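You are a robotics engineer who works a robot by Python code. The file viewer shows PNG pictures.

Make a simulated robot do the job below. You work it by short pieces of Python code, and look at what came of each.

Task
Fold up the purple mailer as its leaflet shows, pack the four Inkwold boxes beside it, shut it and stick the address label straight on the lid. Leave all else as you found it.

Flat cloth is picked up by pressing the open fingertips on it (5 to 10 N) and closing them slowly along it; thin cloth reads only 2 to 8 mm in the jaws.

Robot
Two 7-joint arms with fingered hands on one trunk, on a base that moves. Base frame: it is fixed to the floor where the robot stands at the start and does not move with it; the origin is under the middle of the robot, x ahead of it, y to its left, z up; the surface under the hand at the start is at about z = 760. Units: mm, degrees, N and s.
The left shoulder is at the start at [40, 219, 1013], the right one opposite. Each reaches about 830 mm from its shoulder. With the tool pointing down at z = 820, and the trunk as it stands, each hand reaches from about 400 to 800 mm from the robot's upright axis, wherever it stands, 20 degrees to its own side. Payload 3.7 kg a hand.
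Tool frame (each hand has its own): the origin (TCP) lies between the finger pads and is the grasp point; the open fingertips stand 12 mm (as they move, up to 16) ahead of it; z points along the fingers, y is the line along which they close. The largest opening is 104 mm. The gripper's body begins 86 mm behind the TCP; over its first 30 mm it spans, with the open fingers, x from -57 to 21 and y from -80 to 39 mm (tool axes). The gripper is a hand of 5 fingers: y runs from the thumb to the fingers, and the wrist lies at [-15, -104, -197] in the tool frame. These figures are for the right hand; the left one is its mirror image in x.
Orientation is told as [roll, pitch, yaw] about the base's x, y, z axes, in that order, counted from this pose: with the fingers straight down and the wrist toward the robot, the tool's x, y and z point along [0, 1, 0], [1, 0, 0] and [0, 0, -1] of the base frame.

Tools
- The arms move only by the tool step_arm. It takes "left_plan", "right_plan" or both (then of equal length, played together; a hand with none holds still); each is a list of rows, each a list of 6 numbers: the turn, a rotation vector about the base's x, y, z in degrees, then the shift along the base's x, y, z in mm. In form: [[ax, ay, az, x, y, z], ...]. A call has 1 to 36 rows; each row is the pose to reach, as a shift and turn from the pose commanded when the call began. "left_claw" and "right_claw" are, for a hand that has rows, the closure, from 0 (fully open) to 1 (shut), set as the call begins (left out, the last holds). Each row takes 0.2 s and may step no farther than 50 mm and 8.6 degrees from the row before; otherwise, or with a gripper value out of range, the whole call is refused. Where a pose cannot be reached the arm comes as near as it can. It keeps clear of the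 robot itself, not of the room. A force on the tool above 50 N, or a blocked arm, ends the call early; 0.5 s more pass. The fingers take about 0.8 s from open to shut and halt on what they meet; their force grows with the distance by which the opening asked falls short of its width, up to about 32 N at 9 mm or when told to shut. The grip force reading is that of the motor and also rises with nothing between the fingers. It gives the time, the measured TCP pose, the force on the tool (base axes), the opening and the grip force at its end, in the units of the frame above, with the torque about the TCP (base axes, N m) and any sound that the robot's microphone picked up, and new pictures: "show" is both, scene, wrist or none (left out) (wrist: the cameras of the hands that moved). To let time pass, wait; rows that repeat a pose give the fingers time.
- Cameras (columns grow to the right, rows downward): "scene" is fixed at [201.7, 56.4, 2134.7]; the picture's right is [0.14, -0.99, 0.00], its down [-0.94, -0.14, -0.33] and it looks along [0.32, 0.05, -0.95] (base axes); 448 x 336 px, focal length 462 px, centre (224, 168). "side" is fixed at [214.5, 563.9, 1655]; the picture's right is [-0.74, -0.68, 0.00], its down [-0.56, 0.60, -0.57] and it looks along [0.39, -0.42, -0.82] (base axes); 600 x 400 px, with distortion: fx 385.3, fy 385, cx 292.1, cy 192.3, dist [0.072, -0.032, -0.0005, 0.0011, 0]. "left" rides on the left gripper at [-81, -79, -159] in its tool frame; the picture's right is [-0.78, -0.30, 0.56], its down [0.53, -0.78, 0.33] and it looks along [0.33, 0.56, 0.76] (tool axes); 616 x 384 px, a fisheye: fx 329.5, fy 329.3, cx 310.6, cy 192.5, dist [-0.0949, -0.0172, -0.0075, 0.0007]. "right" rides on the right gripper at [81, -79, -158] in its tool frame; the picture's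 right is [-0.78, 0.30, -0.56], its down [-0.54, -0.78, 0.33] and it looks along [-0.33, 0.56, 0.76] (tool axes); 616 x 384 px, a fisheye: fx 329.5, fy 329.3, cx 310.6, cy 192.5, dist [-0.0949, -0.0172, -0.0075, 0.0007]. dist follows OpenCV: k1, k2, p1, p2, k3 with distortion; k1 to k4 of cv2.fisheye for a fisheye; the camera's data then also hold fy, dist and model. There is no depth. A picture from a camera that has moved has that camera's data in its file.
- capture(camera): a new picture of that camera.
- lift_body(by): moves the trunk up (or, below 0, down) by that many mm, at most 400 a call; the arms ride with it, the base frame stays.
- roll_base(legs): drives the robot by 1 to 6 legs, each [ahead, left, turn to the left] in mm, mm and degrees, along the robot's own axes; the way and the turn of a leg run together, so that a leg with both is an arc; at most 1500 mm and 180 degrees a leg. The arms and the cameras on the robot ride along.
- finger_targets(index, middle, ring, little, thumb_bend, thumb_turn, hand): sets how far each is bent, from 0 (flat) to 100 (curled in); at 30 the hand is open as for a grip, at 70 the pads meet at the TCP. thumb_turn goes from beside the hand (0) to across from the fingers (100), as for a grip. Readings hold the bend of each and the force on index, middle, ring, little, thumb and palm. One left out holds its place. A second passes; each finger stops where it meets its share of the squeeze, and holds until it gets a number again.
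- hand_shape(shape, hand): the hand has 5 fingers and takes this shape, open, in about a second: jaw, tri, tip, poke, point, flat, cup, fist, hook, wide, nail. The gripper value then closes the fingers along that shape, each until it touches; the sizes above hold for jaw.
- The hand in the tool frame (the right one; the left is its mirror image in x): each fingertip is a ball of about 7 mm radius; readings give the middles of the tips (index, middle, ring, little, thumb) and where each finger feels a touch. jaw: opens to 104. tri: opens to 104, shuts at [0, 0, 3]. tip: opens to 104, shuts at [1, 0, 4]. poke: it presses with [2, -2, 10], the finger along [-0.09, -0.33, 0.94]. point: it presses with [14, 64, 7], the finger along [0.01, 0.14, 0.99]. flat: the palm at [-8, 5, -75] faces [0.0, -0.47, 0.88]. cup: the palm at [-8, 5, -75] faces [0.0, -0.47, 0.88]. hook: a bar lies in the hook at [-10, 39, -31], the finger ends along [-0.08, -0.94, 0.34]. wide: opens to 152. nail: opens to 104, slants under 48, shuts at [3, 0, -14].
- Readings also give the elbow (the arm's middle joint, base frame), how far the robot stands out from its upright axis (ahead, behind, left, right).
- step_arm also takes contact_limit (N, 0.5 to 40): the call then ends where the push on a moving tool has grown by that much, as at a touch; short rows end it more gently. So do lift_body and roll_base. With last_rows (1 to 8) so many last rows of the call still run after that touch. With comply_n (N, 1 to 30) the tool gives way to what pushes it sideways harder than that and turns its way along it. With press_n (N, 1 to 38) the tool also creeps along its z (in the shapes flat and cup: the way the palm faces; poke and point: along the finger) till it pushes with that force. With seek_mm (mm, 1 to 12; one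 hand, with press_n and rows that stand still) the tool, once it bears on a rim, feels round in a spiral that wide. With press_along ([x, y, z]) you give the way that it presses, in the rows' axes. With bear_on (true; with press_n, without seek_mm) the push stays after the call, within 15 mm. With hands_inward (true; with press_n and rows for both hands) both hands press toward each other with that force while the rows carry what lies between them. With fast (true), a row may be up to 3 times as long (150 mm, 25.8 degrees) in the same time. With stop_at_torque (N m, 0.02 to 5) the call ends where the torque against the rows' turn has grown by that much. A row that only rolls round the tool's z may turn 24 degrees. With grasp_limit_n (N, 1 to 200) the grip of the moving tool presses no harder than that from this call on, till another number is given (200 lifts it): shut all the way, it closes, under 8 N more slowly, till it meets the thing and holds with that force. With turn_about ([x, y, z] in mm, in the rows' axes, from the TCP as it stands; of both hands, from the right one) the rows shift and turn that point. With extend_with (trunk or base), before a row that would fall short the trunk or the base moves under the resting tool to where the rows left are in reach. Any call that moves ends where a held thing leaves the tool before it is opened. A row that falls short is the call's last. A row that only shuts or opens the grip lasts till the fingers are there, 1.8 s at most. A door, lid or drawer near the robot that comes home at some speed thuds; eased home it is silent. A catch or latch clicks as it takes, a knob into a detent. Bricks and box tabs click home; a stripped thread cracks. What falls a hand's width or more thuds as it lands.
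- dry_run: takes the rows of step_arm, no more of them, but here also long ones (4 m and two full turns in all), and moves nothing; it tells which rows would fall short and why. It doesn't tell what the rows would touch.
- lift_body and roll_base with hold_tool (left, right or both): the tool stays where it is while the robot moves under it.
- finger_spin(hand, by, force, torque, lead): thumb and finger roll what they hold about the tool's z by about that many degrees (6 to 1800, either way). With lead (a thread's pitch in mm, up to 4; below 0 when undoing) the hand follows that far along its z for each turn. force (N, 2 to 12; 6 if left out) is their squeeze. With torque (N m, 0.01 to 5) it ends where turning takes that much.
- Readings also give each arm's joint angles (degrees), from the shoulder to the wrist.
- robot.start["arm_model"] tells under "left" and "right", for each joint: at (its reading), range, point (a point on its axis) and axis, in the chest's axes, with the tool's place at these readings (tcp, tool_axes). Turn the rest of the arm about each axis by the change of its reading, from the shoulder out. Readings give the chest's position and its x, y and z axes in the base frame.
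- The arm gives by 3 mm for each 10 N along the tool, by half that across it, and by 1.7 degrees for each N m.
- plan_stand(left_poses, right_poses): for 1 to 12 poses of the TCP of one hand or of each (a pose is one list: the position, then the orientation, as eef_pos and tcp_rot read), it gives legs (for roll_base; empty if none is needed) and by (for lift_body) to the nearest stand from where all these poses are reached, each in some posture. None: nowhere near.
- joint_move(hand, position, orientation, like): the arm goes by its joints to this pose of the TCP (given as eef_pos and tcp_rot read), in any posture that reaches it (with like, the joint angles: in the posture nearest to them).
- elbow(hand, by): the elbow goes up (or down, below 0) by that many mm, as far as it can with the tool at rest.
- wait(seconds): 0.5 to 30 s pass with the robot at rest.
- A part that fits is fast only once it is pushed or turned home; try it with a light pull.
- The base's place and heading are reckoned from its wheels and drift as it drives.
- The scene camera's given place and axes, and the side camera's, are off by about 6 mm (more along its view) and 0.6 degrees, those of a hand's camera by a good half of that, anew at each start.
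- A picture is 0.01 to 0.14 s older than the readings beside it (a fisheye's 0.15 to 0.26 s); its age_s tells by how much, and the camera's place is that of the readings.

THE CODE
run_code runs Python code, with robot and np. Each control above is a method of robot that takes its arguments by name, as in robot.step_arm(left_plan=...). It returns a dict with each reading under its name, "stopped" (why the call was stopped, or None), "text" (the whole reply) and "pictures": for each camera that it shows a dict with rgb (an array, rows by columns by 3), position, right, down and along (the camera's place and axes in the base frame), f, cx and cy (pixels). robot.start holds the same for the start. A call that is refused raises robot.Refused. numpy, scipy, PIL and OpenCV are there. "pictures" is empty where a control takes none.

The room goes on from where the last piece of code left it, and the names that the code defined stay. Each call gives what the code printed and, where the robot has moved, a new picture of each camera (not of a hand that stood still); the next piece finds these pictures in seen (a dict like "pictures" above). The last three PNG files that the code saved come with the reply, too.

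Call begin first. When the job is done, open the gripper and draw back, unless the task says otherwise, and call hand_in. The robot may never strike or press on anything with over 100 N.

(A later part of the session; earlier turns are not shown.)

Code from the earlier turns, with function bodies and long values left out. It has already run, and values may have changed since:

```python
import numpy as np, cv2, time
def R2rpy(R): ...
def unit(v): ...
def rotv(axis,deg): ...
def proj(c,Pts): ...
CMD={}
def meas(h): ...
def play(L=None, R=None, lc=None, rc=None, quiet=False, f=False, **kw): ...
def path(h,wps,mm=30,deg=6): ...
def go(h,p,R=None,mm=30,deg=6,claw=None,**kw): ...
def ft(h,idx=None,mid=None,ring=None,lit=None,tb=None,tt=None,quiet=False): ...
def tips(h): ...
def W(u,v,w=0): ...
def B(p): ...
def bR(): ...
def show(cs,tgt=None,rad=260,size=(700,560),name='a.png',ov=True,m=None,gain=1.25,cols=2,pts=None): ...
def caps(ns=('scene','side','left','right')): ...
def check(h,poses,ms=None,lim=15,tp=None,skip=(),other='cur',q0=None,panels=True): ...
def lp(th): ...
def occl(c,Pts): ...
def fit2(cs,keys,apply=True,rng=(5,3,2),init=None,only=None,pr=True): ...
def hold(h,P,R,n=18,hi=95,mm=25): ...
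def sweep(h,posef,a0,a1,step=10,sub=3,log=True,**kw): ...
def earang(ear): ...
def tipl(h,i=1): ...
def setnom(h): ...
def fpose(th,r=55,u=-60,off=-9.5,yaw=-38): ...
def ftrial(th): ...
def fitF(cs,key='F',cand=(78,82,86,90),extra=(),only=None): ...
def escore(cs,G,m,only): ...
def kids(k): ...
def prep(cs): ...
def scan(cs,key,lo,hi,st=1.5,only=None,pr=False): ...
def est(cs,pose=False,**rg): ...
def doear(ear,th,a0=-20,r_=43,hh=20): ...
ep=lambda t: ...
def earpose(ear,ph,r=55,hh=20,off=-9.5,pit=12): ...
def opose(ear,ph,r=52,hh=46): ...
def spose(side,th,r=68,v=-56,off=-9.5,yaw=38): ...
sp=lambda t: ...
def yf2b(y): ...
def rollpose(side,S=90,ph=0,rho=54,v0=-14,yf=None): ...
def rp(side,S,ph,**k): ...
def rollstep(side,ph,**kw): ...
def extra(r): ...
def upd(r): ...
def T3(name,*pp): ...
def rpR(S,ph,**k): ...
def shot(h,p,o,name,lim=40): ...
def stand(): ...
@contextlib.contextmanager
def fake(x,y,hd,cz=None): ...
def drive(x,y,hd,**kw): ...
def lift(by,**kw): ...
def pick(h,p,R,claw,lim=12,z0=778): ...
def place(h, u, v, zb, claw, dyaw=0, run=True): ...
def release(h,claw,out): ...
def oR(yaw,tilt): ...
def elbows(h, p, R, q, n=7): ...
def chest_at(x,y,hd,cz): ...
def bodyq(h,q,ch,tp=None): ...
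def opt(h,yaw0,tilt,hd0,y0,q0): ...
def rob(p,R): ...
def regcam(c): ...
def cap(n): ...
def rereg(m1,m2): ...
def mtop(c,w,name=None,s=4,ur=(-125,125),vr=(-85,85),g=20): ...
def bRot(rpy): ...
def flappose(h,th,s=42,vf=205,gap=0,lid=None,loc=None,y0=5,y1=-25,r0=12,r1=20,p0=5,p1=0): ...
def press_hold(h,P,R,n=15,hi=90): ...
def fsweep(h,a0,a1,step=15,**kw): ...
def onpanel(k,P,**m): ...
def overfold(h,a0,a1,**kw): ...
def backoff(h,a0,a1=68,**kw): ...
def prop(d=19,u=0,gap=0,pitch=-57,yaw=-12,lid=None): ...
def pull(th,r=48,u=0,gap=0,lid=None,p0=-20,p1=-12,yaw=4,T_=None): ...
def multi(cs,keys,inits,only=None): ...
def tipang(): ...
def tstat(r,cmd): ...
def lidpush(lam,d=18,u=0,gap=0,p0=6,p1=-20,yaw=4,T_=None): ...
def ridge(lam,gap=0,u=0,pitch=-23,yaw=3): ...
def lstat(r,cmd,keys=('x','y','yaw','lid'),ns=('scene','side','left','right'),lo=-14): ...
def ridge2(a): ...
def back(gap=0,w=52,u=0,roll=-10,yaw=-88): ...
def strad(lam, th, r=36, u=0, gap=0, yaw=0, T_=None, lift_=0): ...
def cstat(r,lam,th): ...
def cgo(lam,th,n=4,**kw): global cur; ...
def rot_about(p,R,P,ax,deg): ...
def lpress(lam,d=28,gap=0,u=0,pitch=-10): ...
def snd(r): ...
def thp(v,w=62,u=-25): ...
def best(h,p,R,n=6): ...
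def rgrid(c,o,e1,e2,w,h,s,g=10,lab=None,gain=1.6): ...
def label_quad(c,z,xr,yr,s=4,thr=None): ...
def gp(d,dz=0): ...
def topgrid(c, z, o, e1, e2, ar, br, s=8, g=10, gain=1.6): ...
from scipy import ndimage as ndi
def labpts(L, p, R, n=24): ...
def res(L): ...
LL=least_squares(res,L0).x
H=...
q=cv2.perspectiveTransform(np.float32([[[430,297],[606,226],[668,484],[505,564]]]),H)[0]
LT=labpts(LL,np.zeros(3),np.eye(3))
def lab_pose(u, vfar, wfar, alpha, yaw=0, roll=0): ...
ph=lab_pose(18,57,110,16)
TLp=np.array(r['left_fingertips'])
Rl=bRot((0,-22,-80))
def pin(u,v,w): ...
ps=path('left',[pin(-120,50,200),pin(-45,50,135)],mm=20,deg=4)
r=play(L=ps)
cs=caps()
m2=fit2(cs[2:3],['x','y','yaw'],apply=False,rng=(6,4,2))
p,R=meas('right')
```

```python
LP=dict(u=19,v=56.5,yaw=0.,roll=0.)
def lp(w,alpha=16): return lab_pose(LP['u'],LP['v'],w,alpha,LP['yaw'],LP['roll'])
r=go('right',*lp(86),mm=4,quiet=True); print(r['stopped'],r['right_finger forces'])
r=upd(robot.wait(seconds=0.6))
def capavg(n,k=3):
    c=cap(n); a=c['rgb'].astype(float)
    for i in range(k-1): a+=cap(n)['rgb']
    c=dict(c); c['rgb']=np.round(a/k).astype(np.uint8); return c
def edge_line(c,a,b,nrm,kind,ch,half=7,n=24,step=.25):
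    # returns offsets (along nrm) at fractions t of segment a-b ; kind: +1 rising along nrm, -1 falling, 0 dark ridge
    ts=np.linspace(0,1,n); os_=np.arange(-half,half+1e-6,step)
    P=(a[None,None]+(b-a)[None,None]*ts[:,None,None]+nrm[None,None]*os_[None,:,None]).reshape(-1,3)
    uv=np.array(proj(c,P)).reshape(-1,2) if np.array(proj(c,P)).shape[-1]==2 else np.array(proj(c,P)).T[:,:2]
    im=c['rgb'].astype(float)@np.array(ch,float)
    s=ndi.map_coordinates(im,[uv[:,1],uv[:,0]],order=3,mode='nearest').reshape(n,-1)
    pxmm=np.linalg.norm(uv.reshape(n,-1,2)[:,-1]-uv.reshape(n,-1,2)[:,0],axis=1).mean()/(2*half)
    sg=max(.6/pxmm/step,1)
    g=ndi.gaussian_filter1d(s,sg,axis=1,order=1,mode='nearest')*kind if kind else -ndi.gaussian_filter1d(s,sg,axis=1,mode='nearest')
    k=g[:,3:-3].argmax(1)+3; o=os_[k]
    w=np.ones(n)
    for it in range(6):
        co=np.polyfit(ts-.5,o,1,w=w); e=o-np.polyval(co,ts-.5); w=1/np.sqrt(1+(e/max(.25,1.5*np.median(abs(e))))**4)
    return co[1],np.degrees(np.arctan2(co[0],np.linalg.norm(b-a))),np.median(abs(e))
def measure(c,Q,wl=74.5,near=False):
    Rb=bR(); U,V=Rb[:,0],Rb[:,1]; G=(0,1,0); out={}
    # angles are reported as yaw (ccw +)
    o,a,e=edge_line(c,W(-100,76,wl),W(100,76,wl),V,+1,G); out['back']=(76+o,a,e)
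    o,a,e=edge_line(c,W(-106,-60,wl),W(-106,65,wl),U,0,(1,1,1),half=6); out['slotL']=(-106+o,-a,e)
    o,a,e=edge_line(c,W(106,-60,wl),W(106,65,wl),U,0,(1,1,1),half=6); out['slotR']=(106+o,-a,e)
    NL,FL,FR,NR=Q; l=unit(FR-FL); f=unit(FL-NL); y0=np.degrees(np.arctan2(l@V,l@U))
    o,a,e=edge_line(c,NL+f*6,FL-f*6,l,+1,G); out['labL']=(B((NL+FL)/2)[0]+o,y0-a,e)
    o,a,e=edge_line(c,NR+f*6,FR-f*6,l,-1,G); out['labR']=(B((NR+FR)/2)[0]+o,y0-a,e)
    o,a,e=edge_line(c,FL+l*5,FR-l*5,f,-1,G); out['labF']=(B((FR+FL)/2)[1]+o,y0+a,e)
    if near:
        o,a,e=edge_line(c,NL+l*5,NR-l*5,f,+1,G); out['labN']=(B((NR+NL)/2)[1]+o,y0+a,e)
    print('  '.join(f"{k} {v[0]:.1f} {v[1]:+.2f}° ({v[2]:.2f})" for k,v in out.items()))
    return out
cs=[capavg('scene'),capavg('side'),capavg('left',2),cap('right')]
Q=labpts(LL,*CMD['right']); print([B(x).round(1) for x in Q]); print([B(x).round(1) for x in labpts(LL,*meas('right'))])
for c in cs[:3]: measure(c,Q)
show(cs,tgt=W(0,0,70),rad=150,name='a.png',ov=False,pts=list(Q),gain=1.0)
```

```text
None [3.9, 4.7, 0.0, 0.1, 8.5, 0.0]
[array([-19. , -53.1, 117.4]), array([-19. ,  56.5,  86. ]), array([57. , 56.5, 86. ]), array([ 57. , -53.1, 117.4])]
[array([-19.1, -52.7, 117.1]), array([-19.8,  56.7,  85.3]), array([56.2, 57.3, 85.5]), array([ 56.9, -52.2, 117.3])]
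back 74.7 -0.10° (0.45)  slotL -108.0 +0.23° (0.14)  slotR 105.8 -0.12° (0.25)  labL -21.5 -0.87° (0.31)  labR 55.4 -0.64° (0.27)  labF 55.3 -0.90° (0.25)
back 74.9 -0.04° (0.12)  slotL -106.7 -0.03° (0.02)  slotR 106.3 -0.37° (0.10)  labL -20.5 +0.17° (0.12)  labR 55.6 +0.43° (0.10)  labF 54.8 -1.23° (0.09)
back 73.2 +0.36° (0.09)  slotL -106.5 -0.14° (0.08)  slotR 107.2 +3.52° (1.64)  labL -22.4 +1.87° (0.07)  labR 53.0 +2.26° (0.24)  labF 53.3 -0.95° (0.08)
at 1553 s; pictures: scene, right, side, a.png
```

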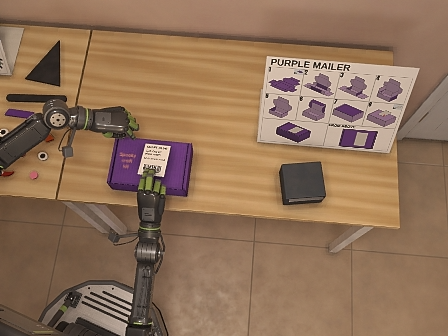

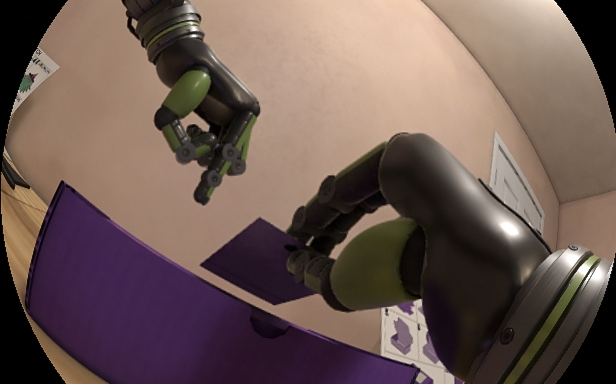

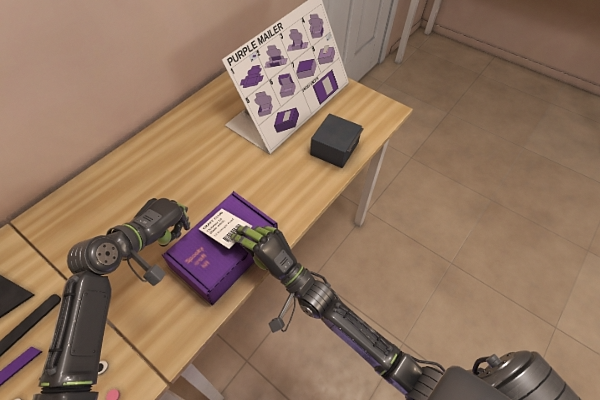

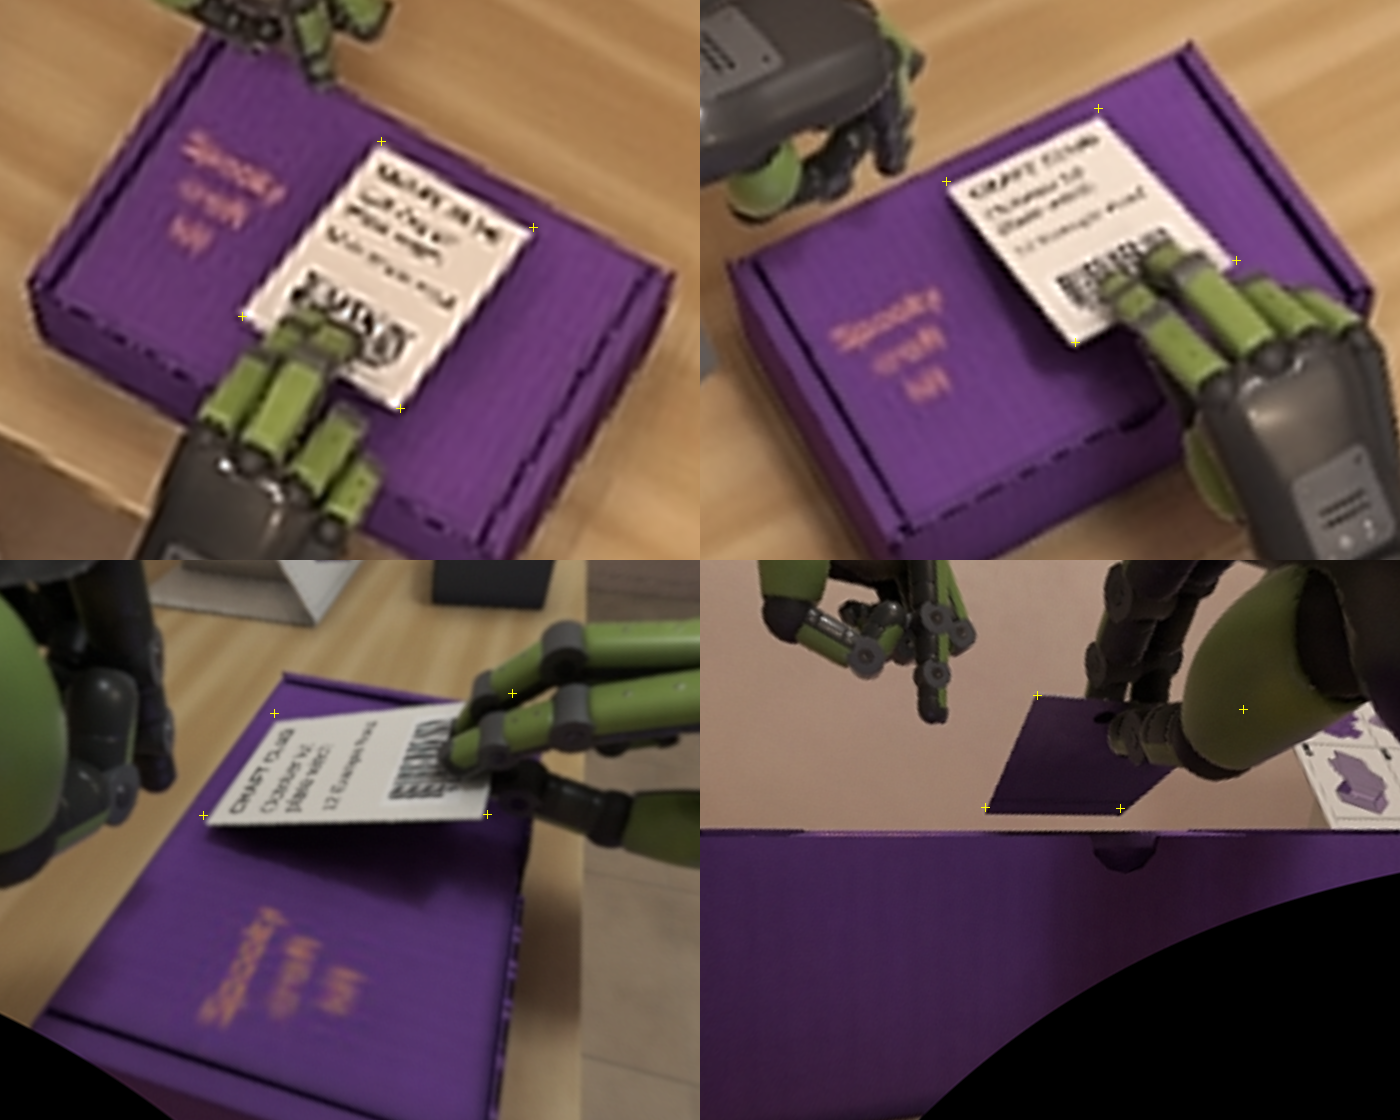

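```python
LP.update(yaw=1.0,u=19.3,v=56.8)
r=go('right',*lp(80),mm=2,deg=1,quiet=True); print(r['stopped'],r['right_finger forces'])
r=upd(robot.wait(seconds=0.5))
cs=[capavg('scene',2),capavg('side',2),cap('left'),cap('right')]
LL2=LL.copy(); LL2[3]+=1.6; LL2[4]-=1.0
Q=labpts(LL2,*CMD['right']); print([B(x).round(1) for x in Q]); print([B(x).round(1) for x in labpts(LL2,*meas('right'))])
for c in cs[:3]: measure(c,Q)
show(cs,tgt=W(10,0,70),rad=120,name='a.png',ov=False,pts=list(Q),gain=1.0)
```

```text
None [3.9, 4.7, 0.0, 0.0, 8.7, 0.0]
[array([-16.8, -52.8, 111.3]), array([-16.7,  55.9,  76.8]), array([59.3, 55.9, 77.1]), array([ 59.2, -52.7, 111.6])]
[array([-17. , -52.7, 111.8]), array([-16.5,  55.9,  77. ]), array([59.5, 55.7, 77.5]), array([ 59. , -52.8, 112.3])]
back 74.8 -0.07° (0.45)  slotL -108.0 +0.24° (0.12)  slotR 105.7 -0.10° (0.27)  labL -19.9 +0.16° (0.30)  labR 56.9 +0.15° (0.30)  labF 57.3 -0.08° (0.32)
back 74.9 -0.01° (0.10)  slotL -106.7 -0.06° (0.05)  slotR 106.3 -0.37° (0.10)  labL -17.5 +0.14° (0.10)  labR 58.9 +0.35° (0.08)  labF 57.9 -0.35° (0.11)
back 73.3 +0.31° (0.07)  slotL -106.5 -0.14° (0.08)  slotR 104.1 -1.27° (0.14)  labL -17.6 +0.58° (0.11)  labR 59.3 +0.68° (0.21)  labF 56.8 -0.03° (0.13)
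at 1554 s; pictures: scene, right, side, a.png
```

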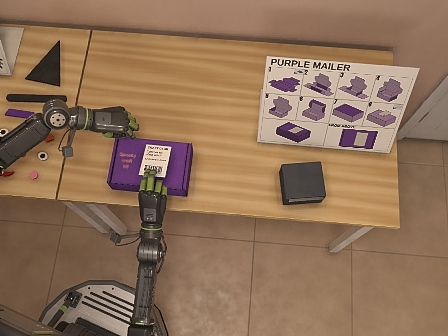

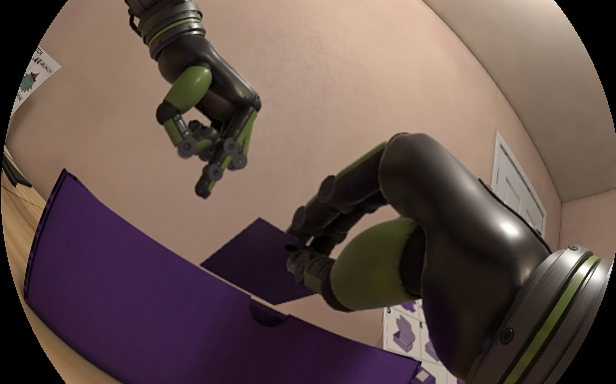

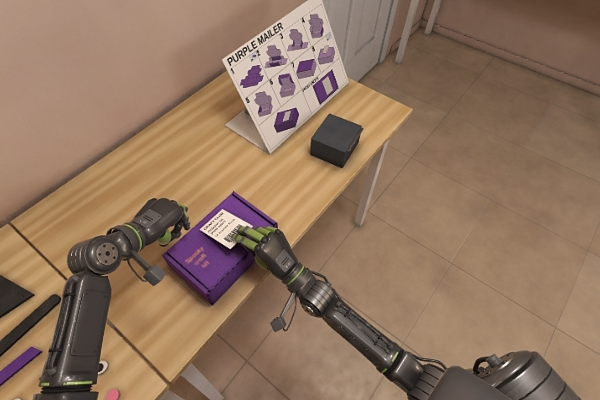

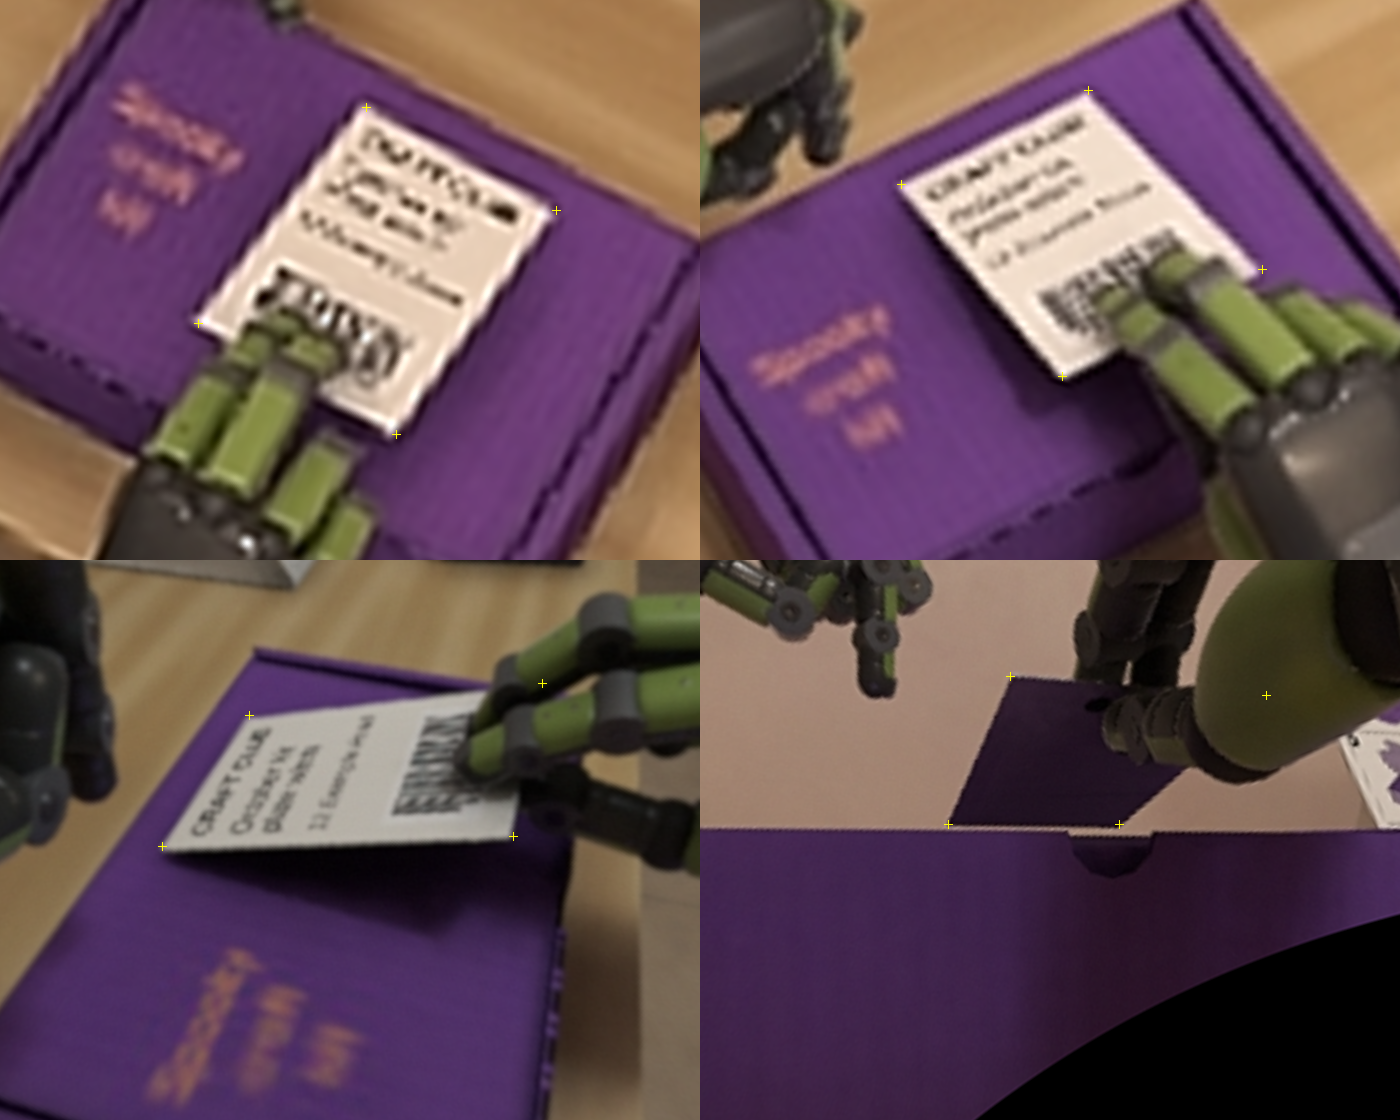

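```python
LP.update(u=18.8,v=55.2)
r=play(R=[lp(80)]*2,quiet=True)
r=go('right',*lp(76),mm=1,deg=1,quiet=True,contact_limit=2.5); print(r['stopped'],r['right_finger forces'],r['right_contact_force'],r['right_touch'],snd(r))
ps=path('left',[pin(19,46,110),pin(19,46,94)],mm=10,deg=4)
r=play(L=ps,quiet=True); print(r['stopped'],B(tips('left')[0]).round(1),r['left_finger forces'],r['right_finger forces'])
cs=[capavg('scene',2),capavg('side',2),cap('left'),cap('right')]
LL2[3]-=.6
Q=labpts(LL2,*CMD['right']); print([B(x).round(1) for x in Q])
for c in cs[:3]: measure(c,Q)
show(cs,tgt=W(10,0,70),rad=120,name='a.png',ov=False,pts=list(Q),gain=1.0)
```

```text
None [4.3, 4.0, 0.1, 0.0, 8.3, 0.0] [-0.3, 0.1, -0.2] [[9.5, 0.6, 4.0], [-9.4, 1.2, 2.8], None, None, [0.2, 1.1, 2.8]] []
None [18.4 46.7 92.5] [0.0, 0.1, 0.0, 0.0, 0.0, 0.1] [4.4, 4.1, 0.0, 0.1, 8.6, 0.1]
[array([-17.3, -54.4, 107.3]), array([-17.2,  54.6,  73.9]), array([58.8, 54.7, 74.2]), array([ 58.7, -54.3, 107.6])]
back 72.8 +1.45° (0.89)  slotL -108.0 +0.28° (0.13)  slotR 105.7 -0.14° (0.25)  labL -21.0 +1.10° (0.22)  labR 55.7 +1.30° (0.29)  labF 55.7 +2.46° (0.48)
back 74.9 -0.04° (0.34)  slotL -106.6 -0.31° (0.12)  slotR 106.3 -0.39° (0.09)  labL -18.8 +1.21° (0.13)  labR 57.9 +1.37° (0.13)  labF 54.5 +7.02° (0.84)
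back 75.8 -2.99° (2.48)  slotL -110.5 +0.78° (1.25)  slotR 100.8 -0.07° (0.05)  labL -21.8 +1.72° (0.07)  labR 54.5 +1.90° (0.11)  labF 52.4 +2.39° (0.23)
at 1559 s; pictures: scene, right, left, side, a.png
```

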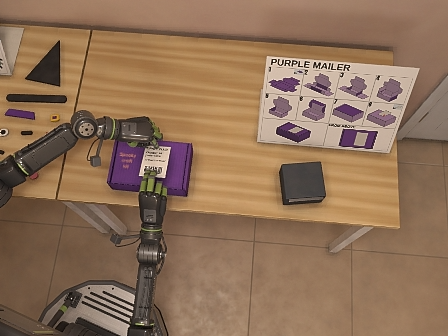

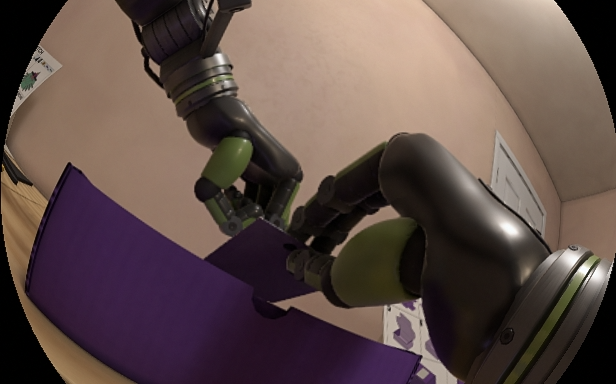

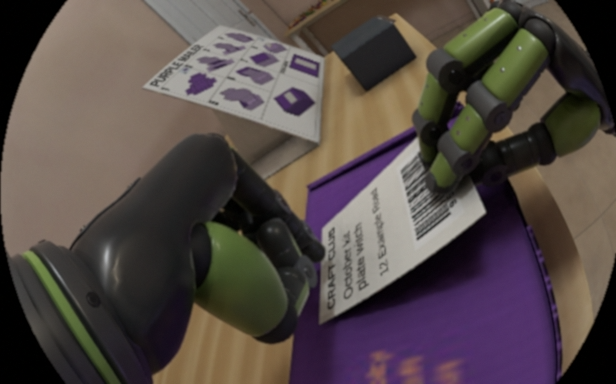

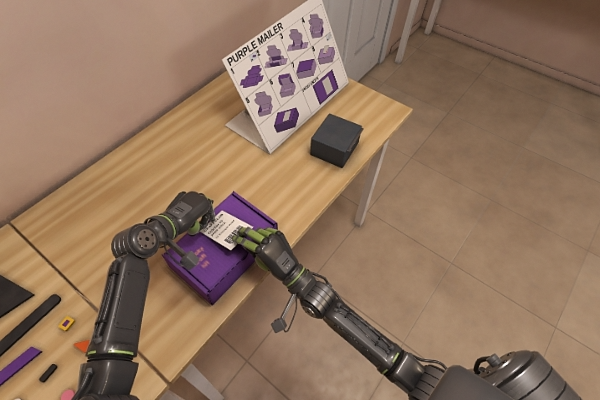

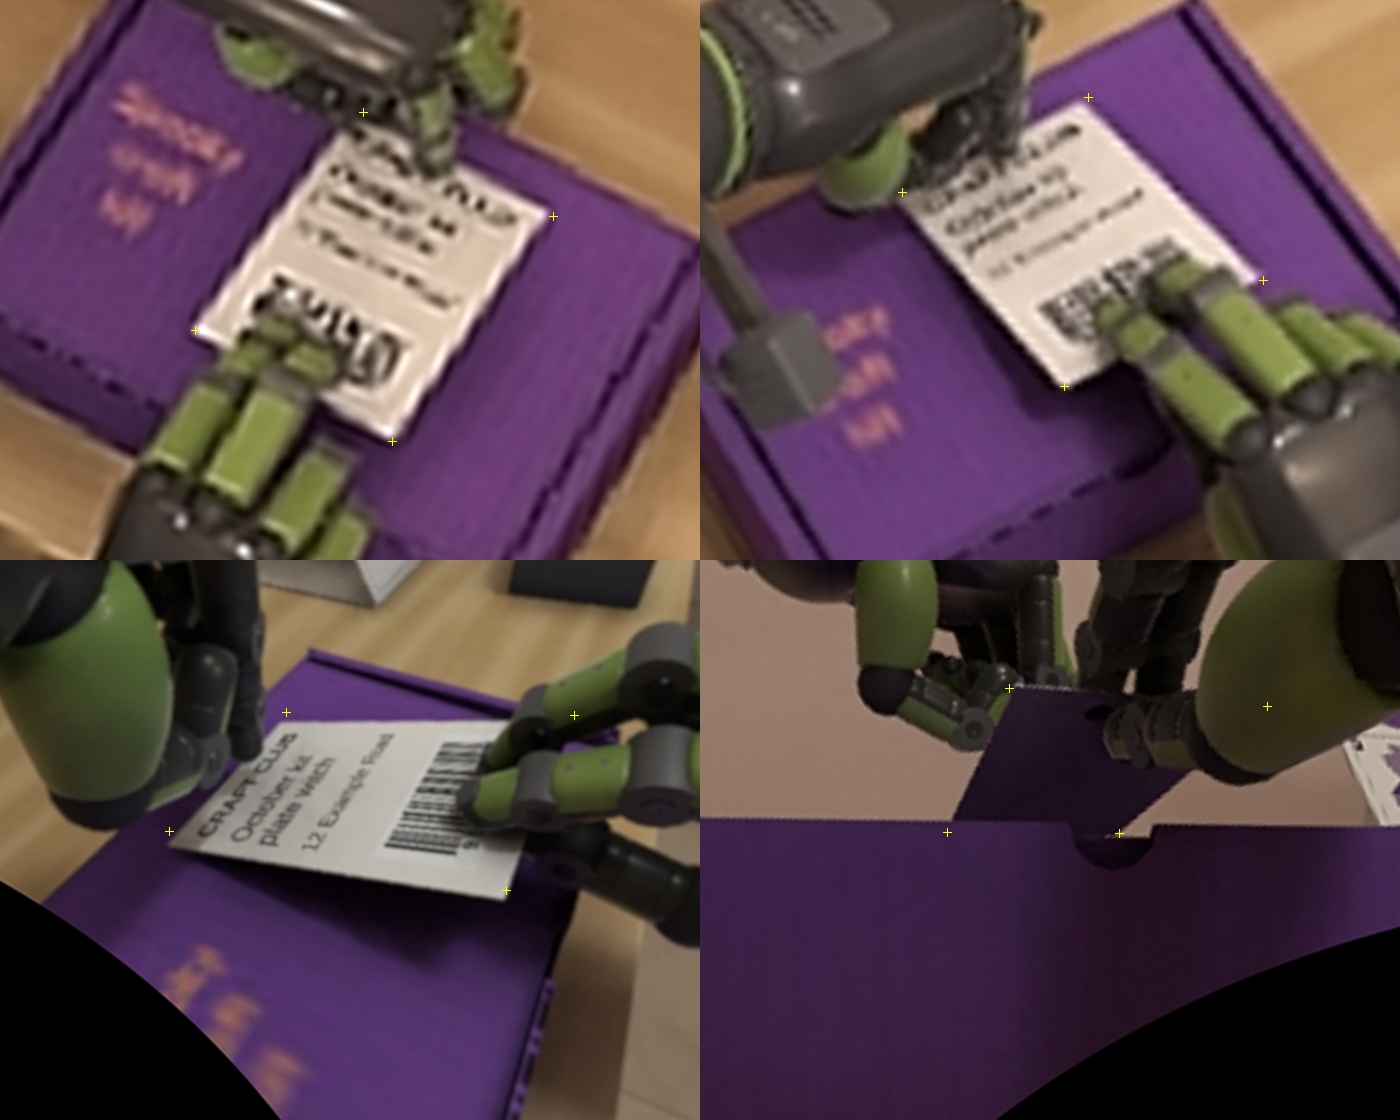

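```python
import io,contextlib as cl
def yawnow():
    cs=[capavg('scene',2),capavg('side',2)]
    Q=labpts(LL2,*CMD['right']); o=[measure(c,Q) for c in cs]
    y=np.mean([x[k][1] for x in o for k in('labL','labR')])
    u=np.mean([(x['labL'][0]+x['labR'][0]-x['slotL'][0]-x['slotR'][0])/2 for x in o])
    print('yaw',round(y,2),'u',round(u,1)); return y,u
for it in range(3):
    y,u=yawnow()
    if abs(y)<.35: break
    p,R=CMD['right']; ctr=labpts(LL2,p,R).mean(0)
    pr=rot_about(p,R,ctr,[0,0,1],-y*.85)
    r=play(R=[pr]*2,quiet=True); print(r['stopped'],r['right_finger forces'],r['right_contact_force'])
else: yawnow()
```

```text
back 72.8 +1.46° (0.86)  slotL -108.0 +0.27° (0.14)  slotR 105.7 -0.10° (0.28)  labL -21.0 +1.14° (0.17)  labR 55.7 +1.12° (0.28)  labF 55.8 +2.34° (0.62)
back 74.9 -0.02° (0.28)  slotL -106.6 -0.19° (0.16)  slotR 106.3 -0.36° (0.09)  labL -18.8 +1.21° (0.13)  labR 57.9 +1.35° (0.14)  labF 54.5 +7.09° (0.76)
yaw 1.21 u 19.1
None [4.9, 3.8, 0.0, 0.1, 8.6, 0.0] [0.0, -0.3, 0.3]
back 73.4 +1.17° (1.32)  slotL -108.0 +0.26° (0.11)  slotR 105.8 -0.12° (0.25)  labL -22.4 +0.39° (0.24)  labR 54.0 +0.58° (0.22)  labF 56.5 +3.12° (0.66)
back 74.9 +0.02° (0.20)  slotL -106.4 -0.47° (0.18)  slotR 106.3 -0.38° (0.09)  labL -20.8 +1.07° (0.11)  labR 56.7 +1.30° (0.11)  labF 55.1 +7.03° (1.19)
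yaw 0.83 u 17.4
None [4.9, 3.8, 0.0, 0.0, 8.5, 0.0] [0.5, 0.3, 0.6]
back 72.8 +1.49° (0.97)  slotL -108.0 +0.28° (0.14)  slotR 105.8 -0.12° (0.26)  labL -23.0 -0.50° (0.24)  labR 53.3 -0.59° (0.21)  labF 55.6 +2.97° (0.44)
back 74.9 -0.02° (0.19)  slotL -106.7 -0.02° (0.22)  slotR 106.3 -0.36° (0.10)  labL -21.7 +0.37° (0.14)  labR 55.6 +0.83° (0.11)  labF 54.7 +7.19° (1.17)
yaw 0.03 u 16.7
at 1561 s; pictures: scene, right, side
```

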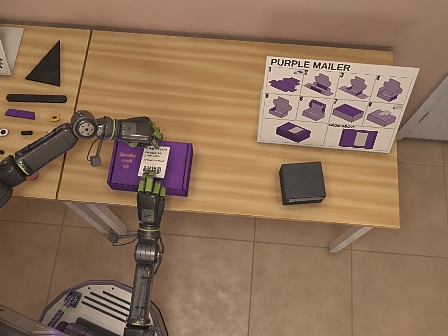

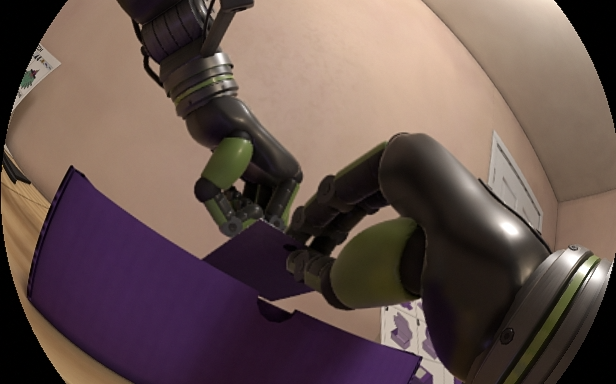

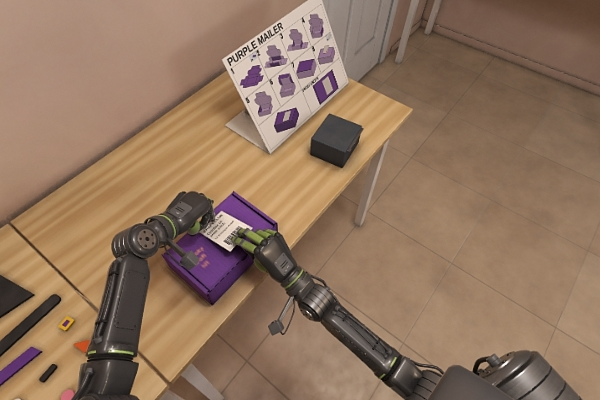

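```python
LL2[3]+=1.0
def yawnow():
    cs=[capavg('scene',2),capavg('side',2)]
    Q=labpts(LL2,*CMD['right']); o=[measure(c,Q) for c in cs]
    y=np.dot([.6,.4],[(x['labL'][1]+x['labR'][1])/2 for x in o])
    u=np.dot([.6,.4],[(x['labL'][0]+x['labR'][0]-x['slotL'][0]-x['slotR'][0])/2 for x in o])
    print('yaw',round(y,2),'u',round(u,1)); return y,u
p,R=CMD['right']
r=play(R=[(p+2.3*bR()[:,0],R)]*2,quiet=True); print(r['stopped'],r['right_finger forces'],r['right_contact_force'])
y,u=yawnow()
cs=caps()
show(cs,tgt=W(15,10,75),rad=90,name='a.png',ov=False,gain=1.1)
```

```text
None [4.9, 3.7, 0.0, 0.0, 8.5, 0.0] [-0.5, 0.4, -0.2]
back 72.8 +1.49° (1.10)  slotL -107.9 +0.21° (0.10)  slotR 105.7 -0.13° (0.23)  labL -18.8 -4.28° (1.87)  labR 55.4 -0.32° (0.26)  labF 58.3 +1.91° (0.69)
back 74.9 -0.03° (0.40)  slotL -106.5 -0.37° (0.14)  slotR 106.3 -0.35° (0.10)  labL -19.3 +0.65° (0.11)  labR 58.3 +0.85° (0.09)  labF 56.6 +7.93° (1.02)
yaw -1.08 u 19.4
at 1561 s; pictures: scene, side, a.png
```

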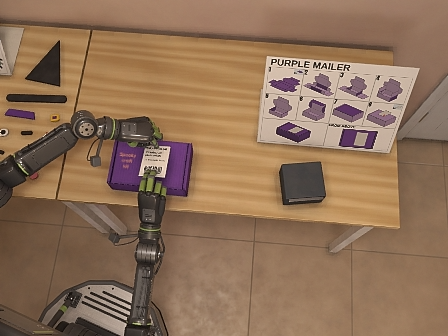

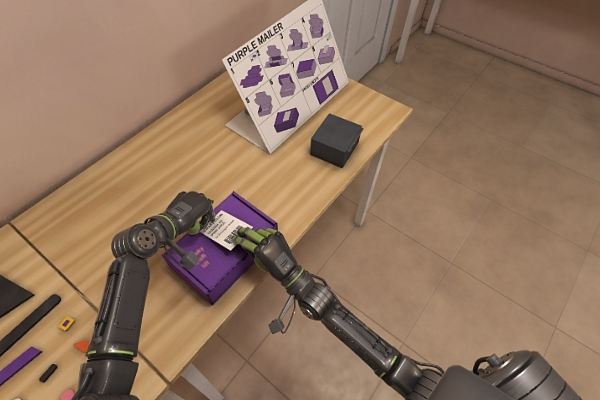

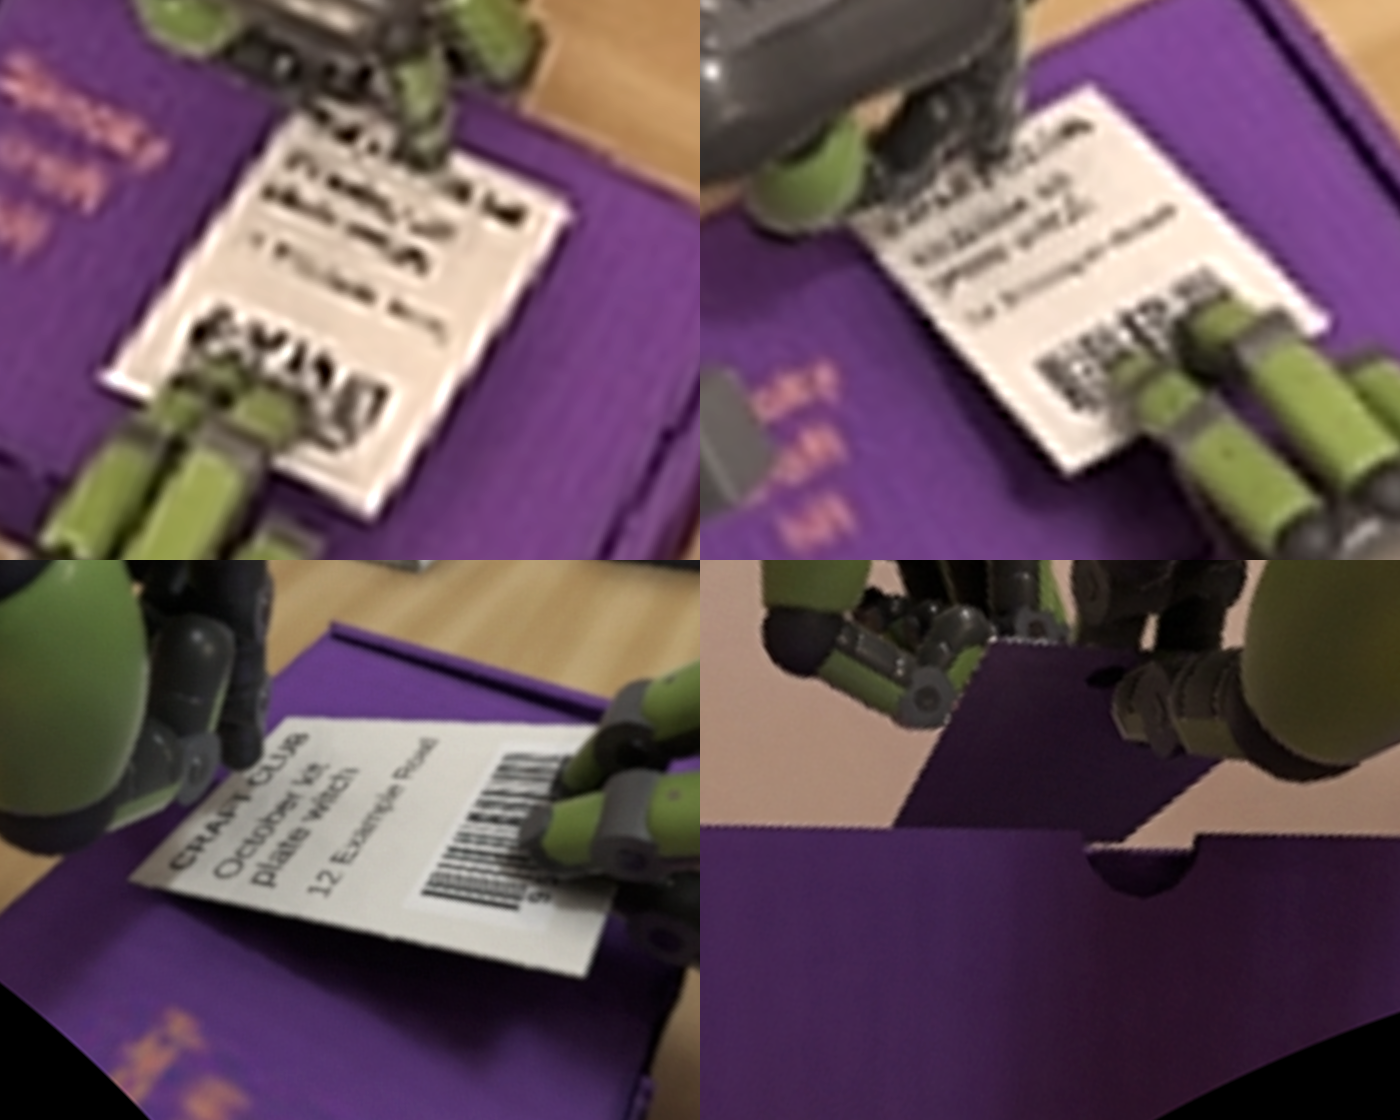

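```python
r=play(L=[pin(19.5,44,92)]*2,quiet=True)
r=go('left',*pin(19.5,44,78),mm=1,contact_limit=2,quiet=True); print(r['stopped'],B(tips('left')[0]).round(1),r['left_finger forces'],r['left_contact_force'],r['left_touch'],'|',r['right_finger forces'],r['right_contact_force'],snd(r))
y,u=yawnow()
cs=caps()
show(cs,tgt=W(15,10,75),rad=90,name='a.png',ov=False,gain=1.1)
```

```text
t=1564.3 stop=stopped in row 10 (left hand): the force on the tool changed by as much as was asked; the commanded pose now lies on the row's line, as far along as the tool got
  L p=[670.1 314.  848.7] rpy=[  0.  -22.2 -80.3] F=[0.9 0.3 1.3] w=0.0 g=0.1
  >> left joints allow a turn about the tool's z of: [20.0, -10.0]
  >> stopped in row 10 (left hand): the force on the tool changed by as much as was asked; the commanded pose now lies on the row's line, as far along as the tool got
stopped in row 10 (left hand): the force on the tool changed by as much as was asked; the commanded pose now lies on the row's line, as far along as the tool got [17.9 44.5 83.5] [1.3, 0.1, 0.1, 0.0, 0.0, 0.0] [0.9, 0.3, 1.3] [[-4.9, 1.1, 9.9], None, None, None, None] | [5.0, 3.5, 0.1, 0.0, 8.7, 0.0] [-0.2, 0.0, -0.1] []
back 75.7 -0.70° (0.59)  slotL -107.9 +0.19° (0.13)  slotR 105.7 -0.14° (0.25)  labL -19.9 -2.65° (1.25)  labR 55.5 -0.42° (0.20)  labF 56.0 +5.16° (0.85)
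back 74.2 +0.29° (0.79)  slotL -106.9 +0.26° (0.24)  slotR 106.3 -0.35° (0.09)  labL -19.1 +0.52° (0.14)  labR 58.0 +0.72° (0.19)  labF 56.9 +3.02° (1.77)
yaw -0.67 u 19.2
at 1564 s; pictures: scene, left, side, a.png
```

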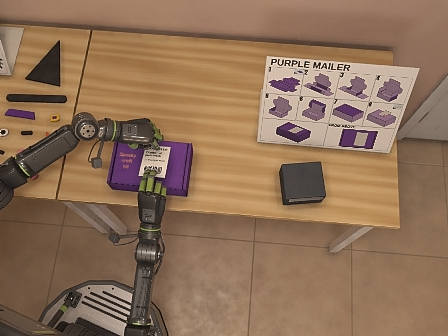

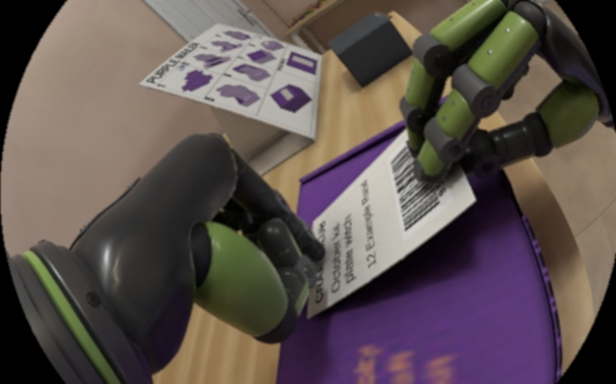

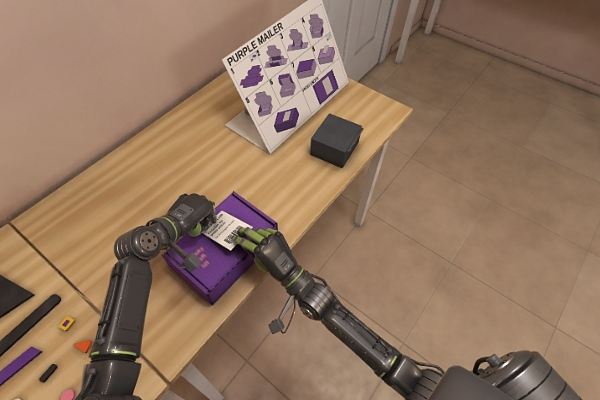

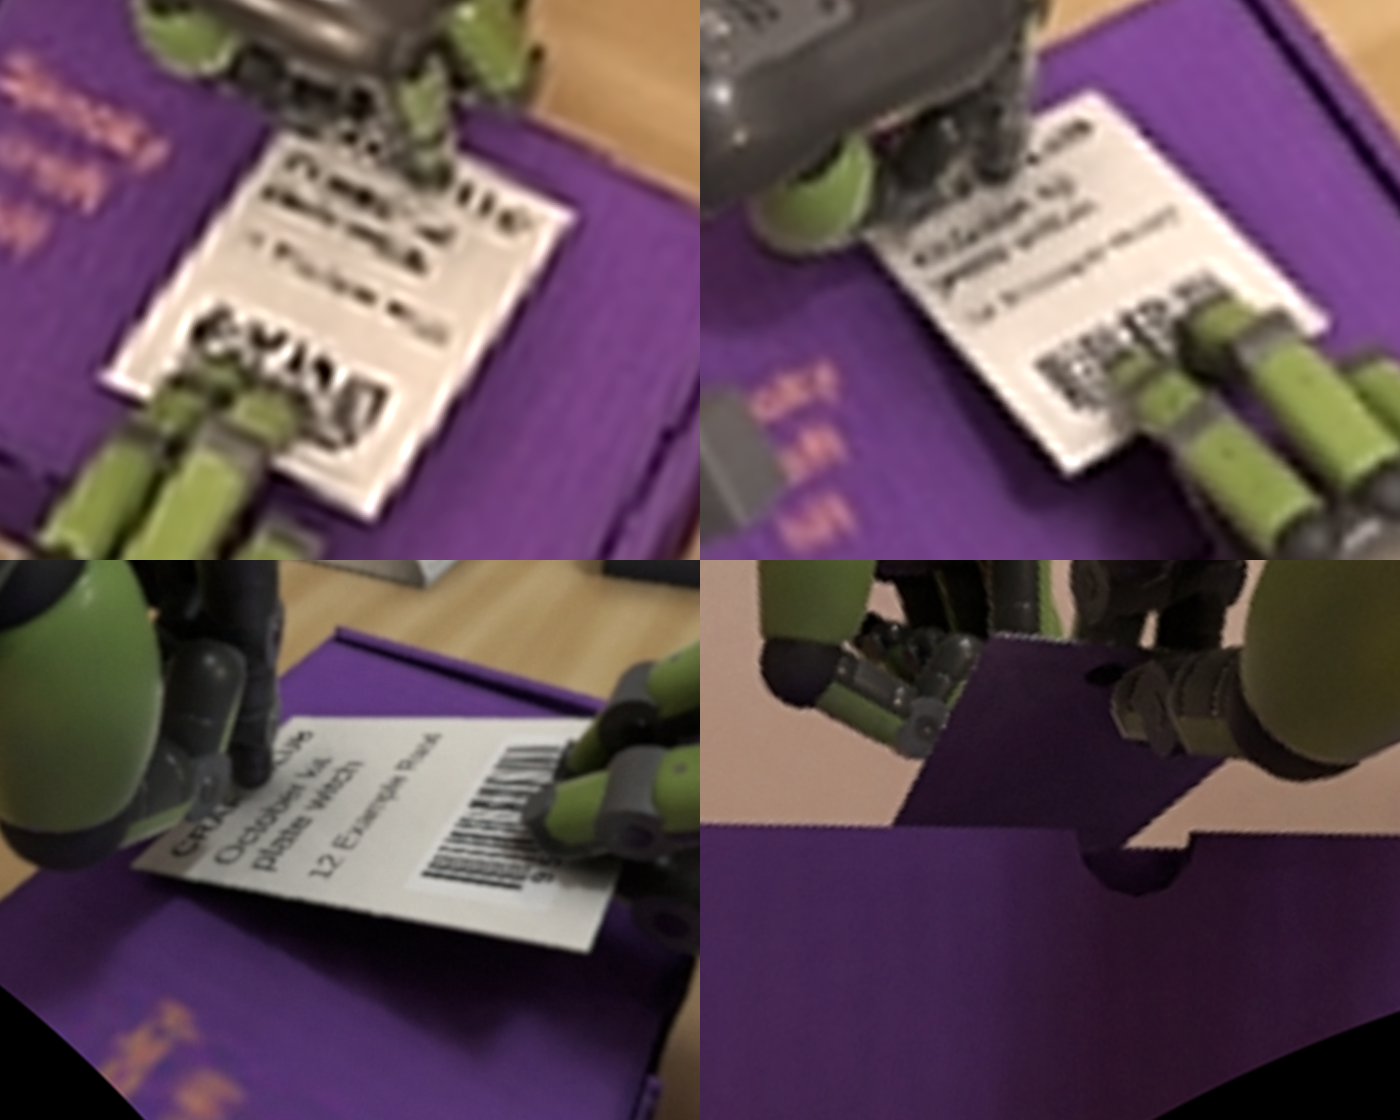

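```python
r=play(L=[CMD['left']]*6,press_n=3,bear_on=True,press_along=[0,0,-1],quiet=True); print(r['stopped'],B(tips('left')[0]).round(1),r['left_finger forces'],r['left_contact_force'],'|',r['right_finger forces'],snd(r))
r=ft('right',55,55,None,None,None,None); print(r['left_finger forces'],snd(r))
y,u=yawnow()
cs=caps()
show(cs,tgt=W(15,-10,75),rad=100,name='a.png',ov=False,gain=1.1)
```

```text
None [17.9 44.5 83.4] [3.1, 0.0, 0.1, 0.0, 0.0, 0.0] [0.6, 0.2, 4.0] | [4.9, 3.9, 0.1, 0.0, 9.2, 0.0] []
right [62.0, 63.0, 100.0, 100.0, 71.0, 100.0] [[10.7, 16.2, 4.4], [-6.4, 16.2, 3.8], [-25.6, -5.4, -65.6], [-35.7, -5.3, -71.3], [-0.8, -5.3, 3.3]] [0.0, 0.0, 0.0, 0.0, 0.3, 0.0] None
[3.2, 0.0, 0.1, 0.0, 0.0, 0.0] []
back 75.7 -0.70° (0.60)  slotL -107.9 +0.13° (0.13)  slotR 105.7 -0.10° (0.28)  labL -21.0 -0.83° (0.20)  labR 55.3 -0.54° (0.19)  labF 56.1 +4.97° (0.90)
back 74.3 +0.26° (0.64)  slotL -106.9 +0.14° (0.24)  slotR 106.3 -0.37° (0.10)  labL -18.7 +0.97° (0.14)  labR 58.6 +1.24° (0.11)  labF 56.1 +4.84° (1.55)
yaw 0.03 u 19.1
at 1567 s; pictures: scene, right, side, a.png
```

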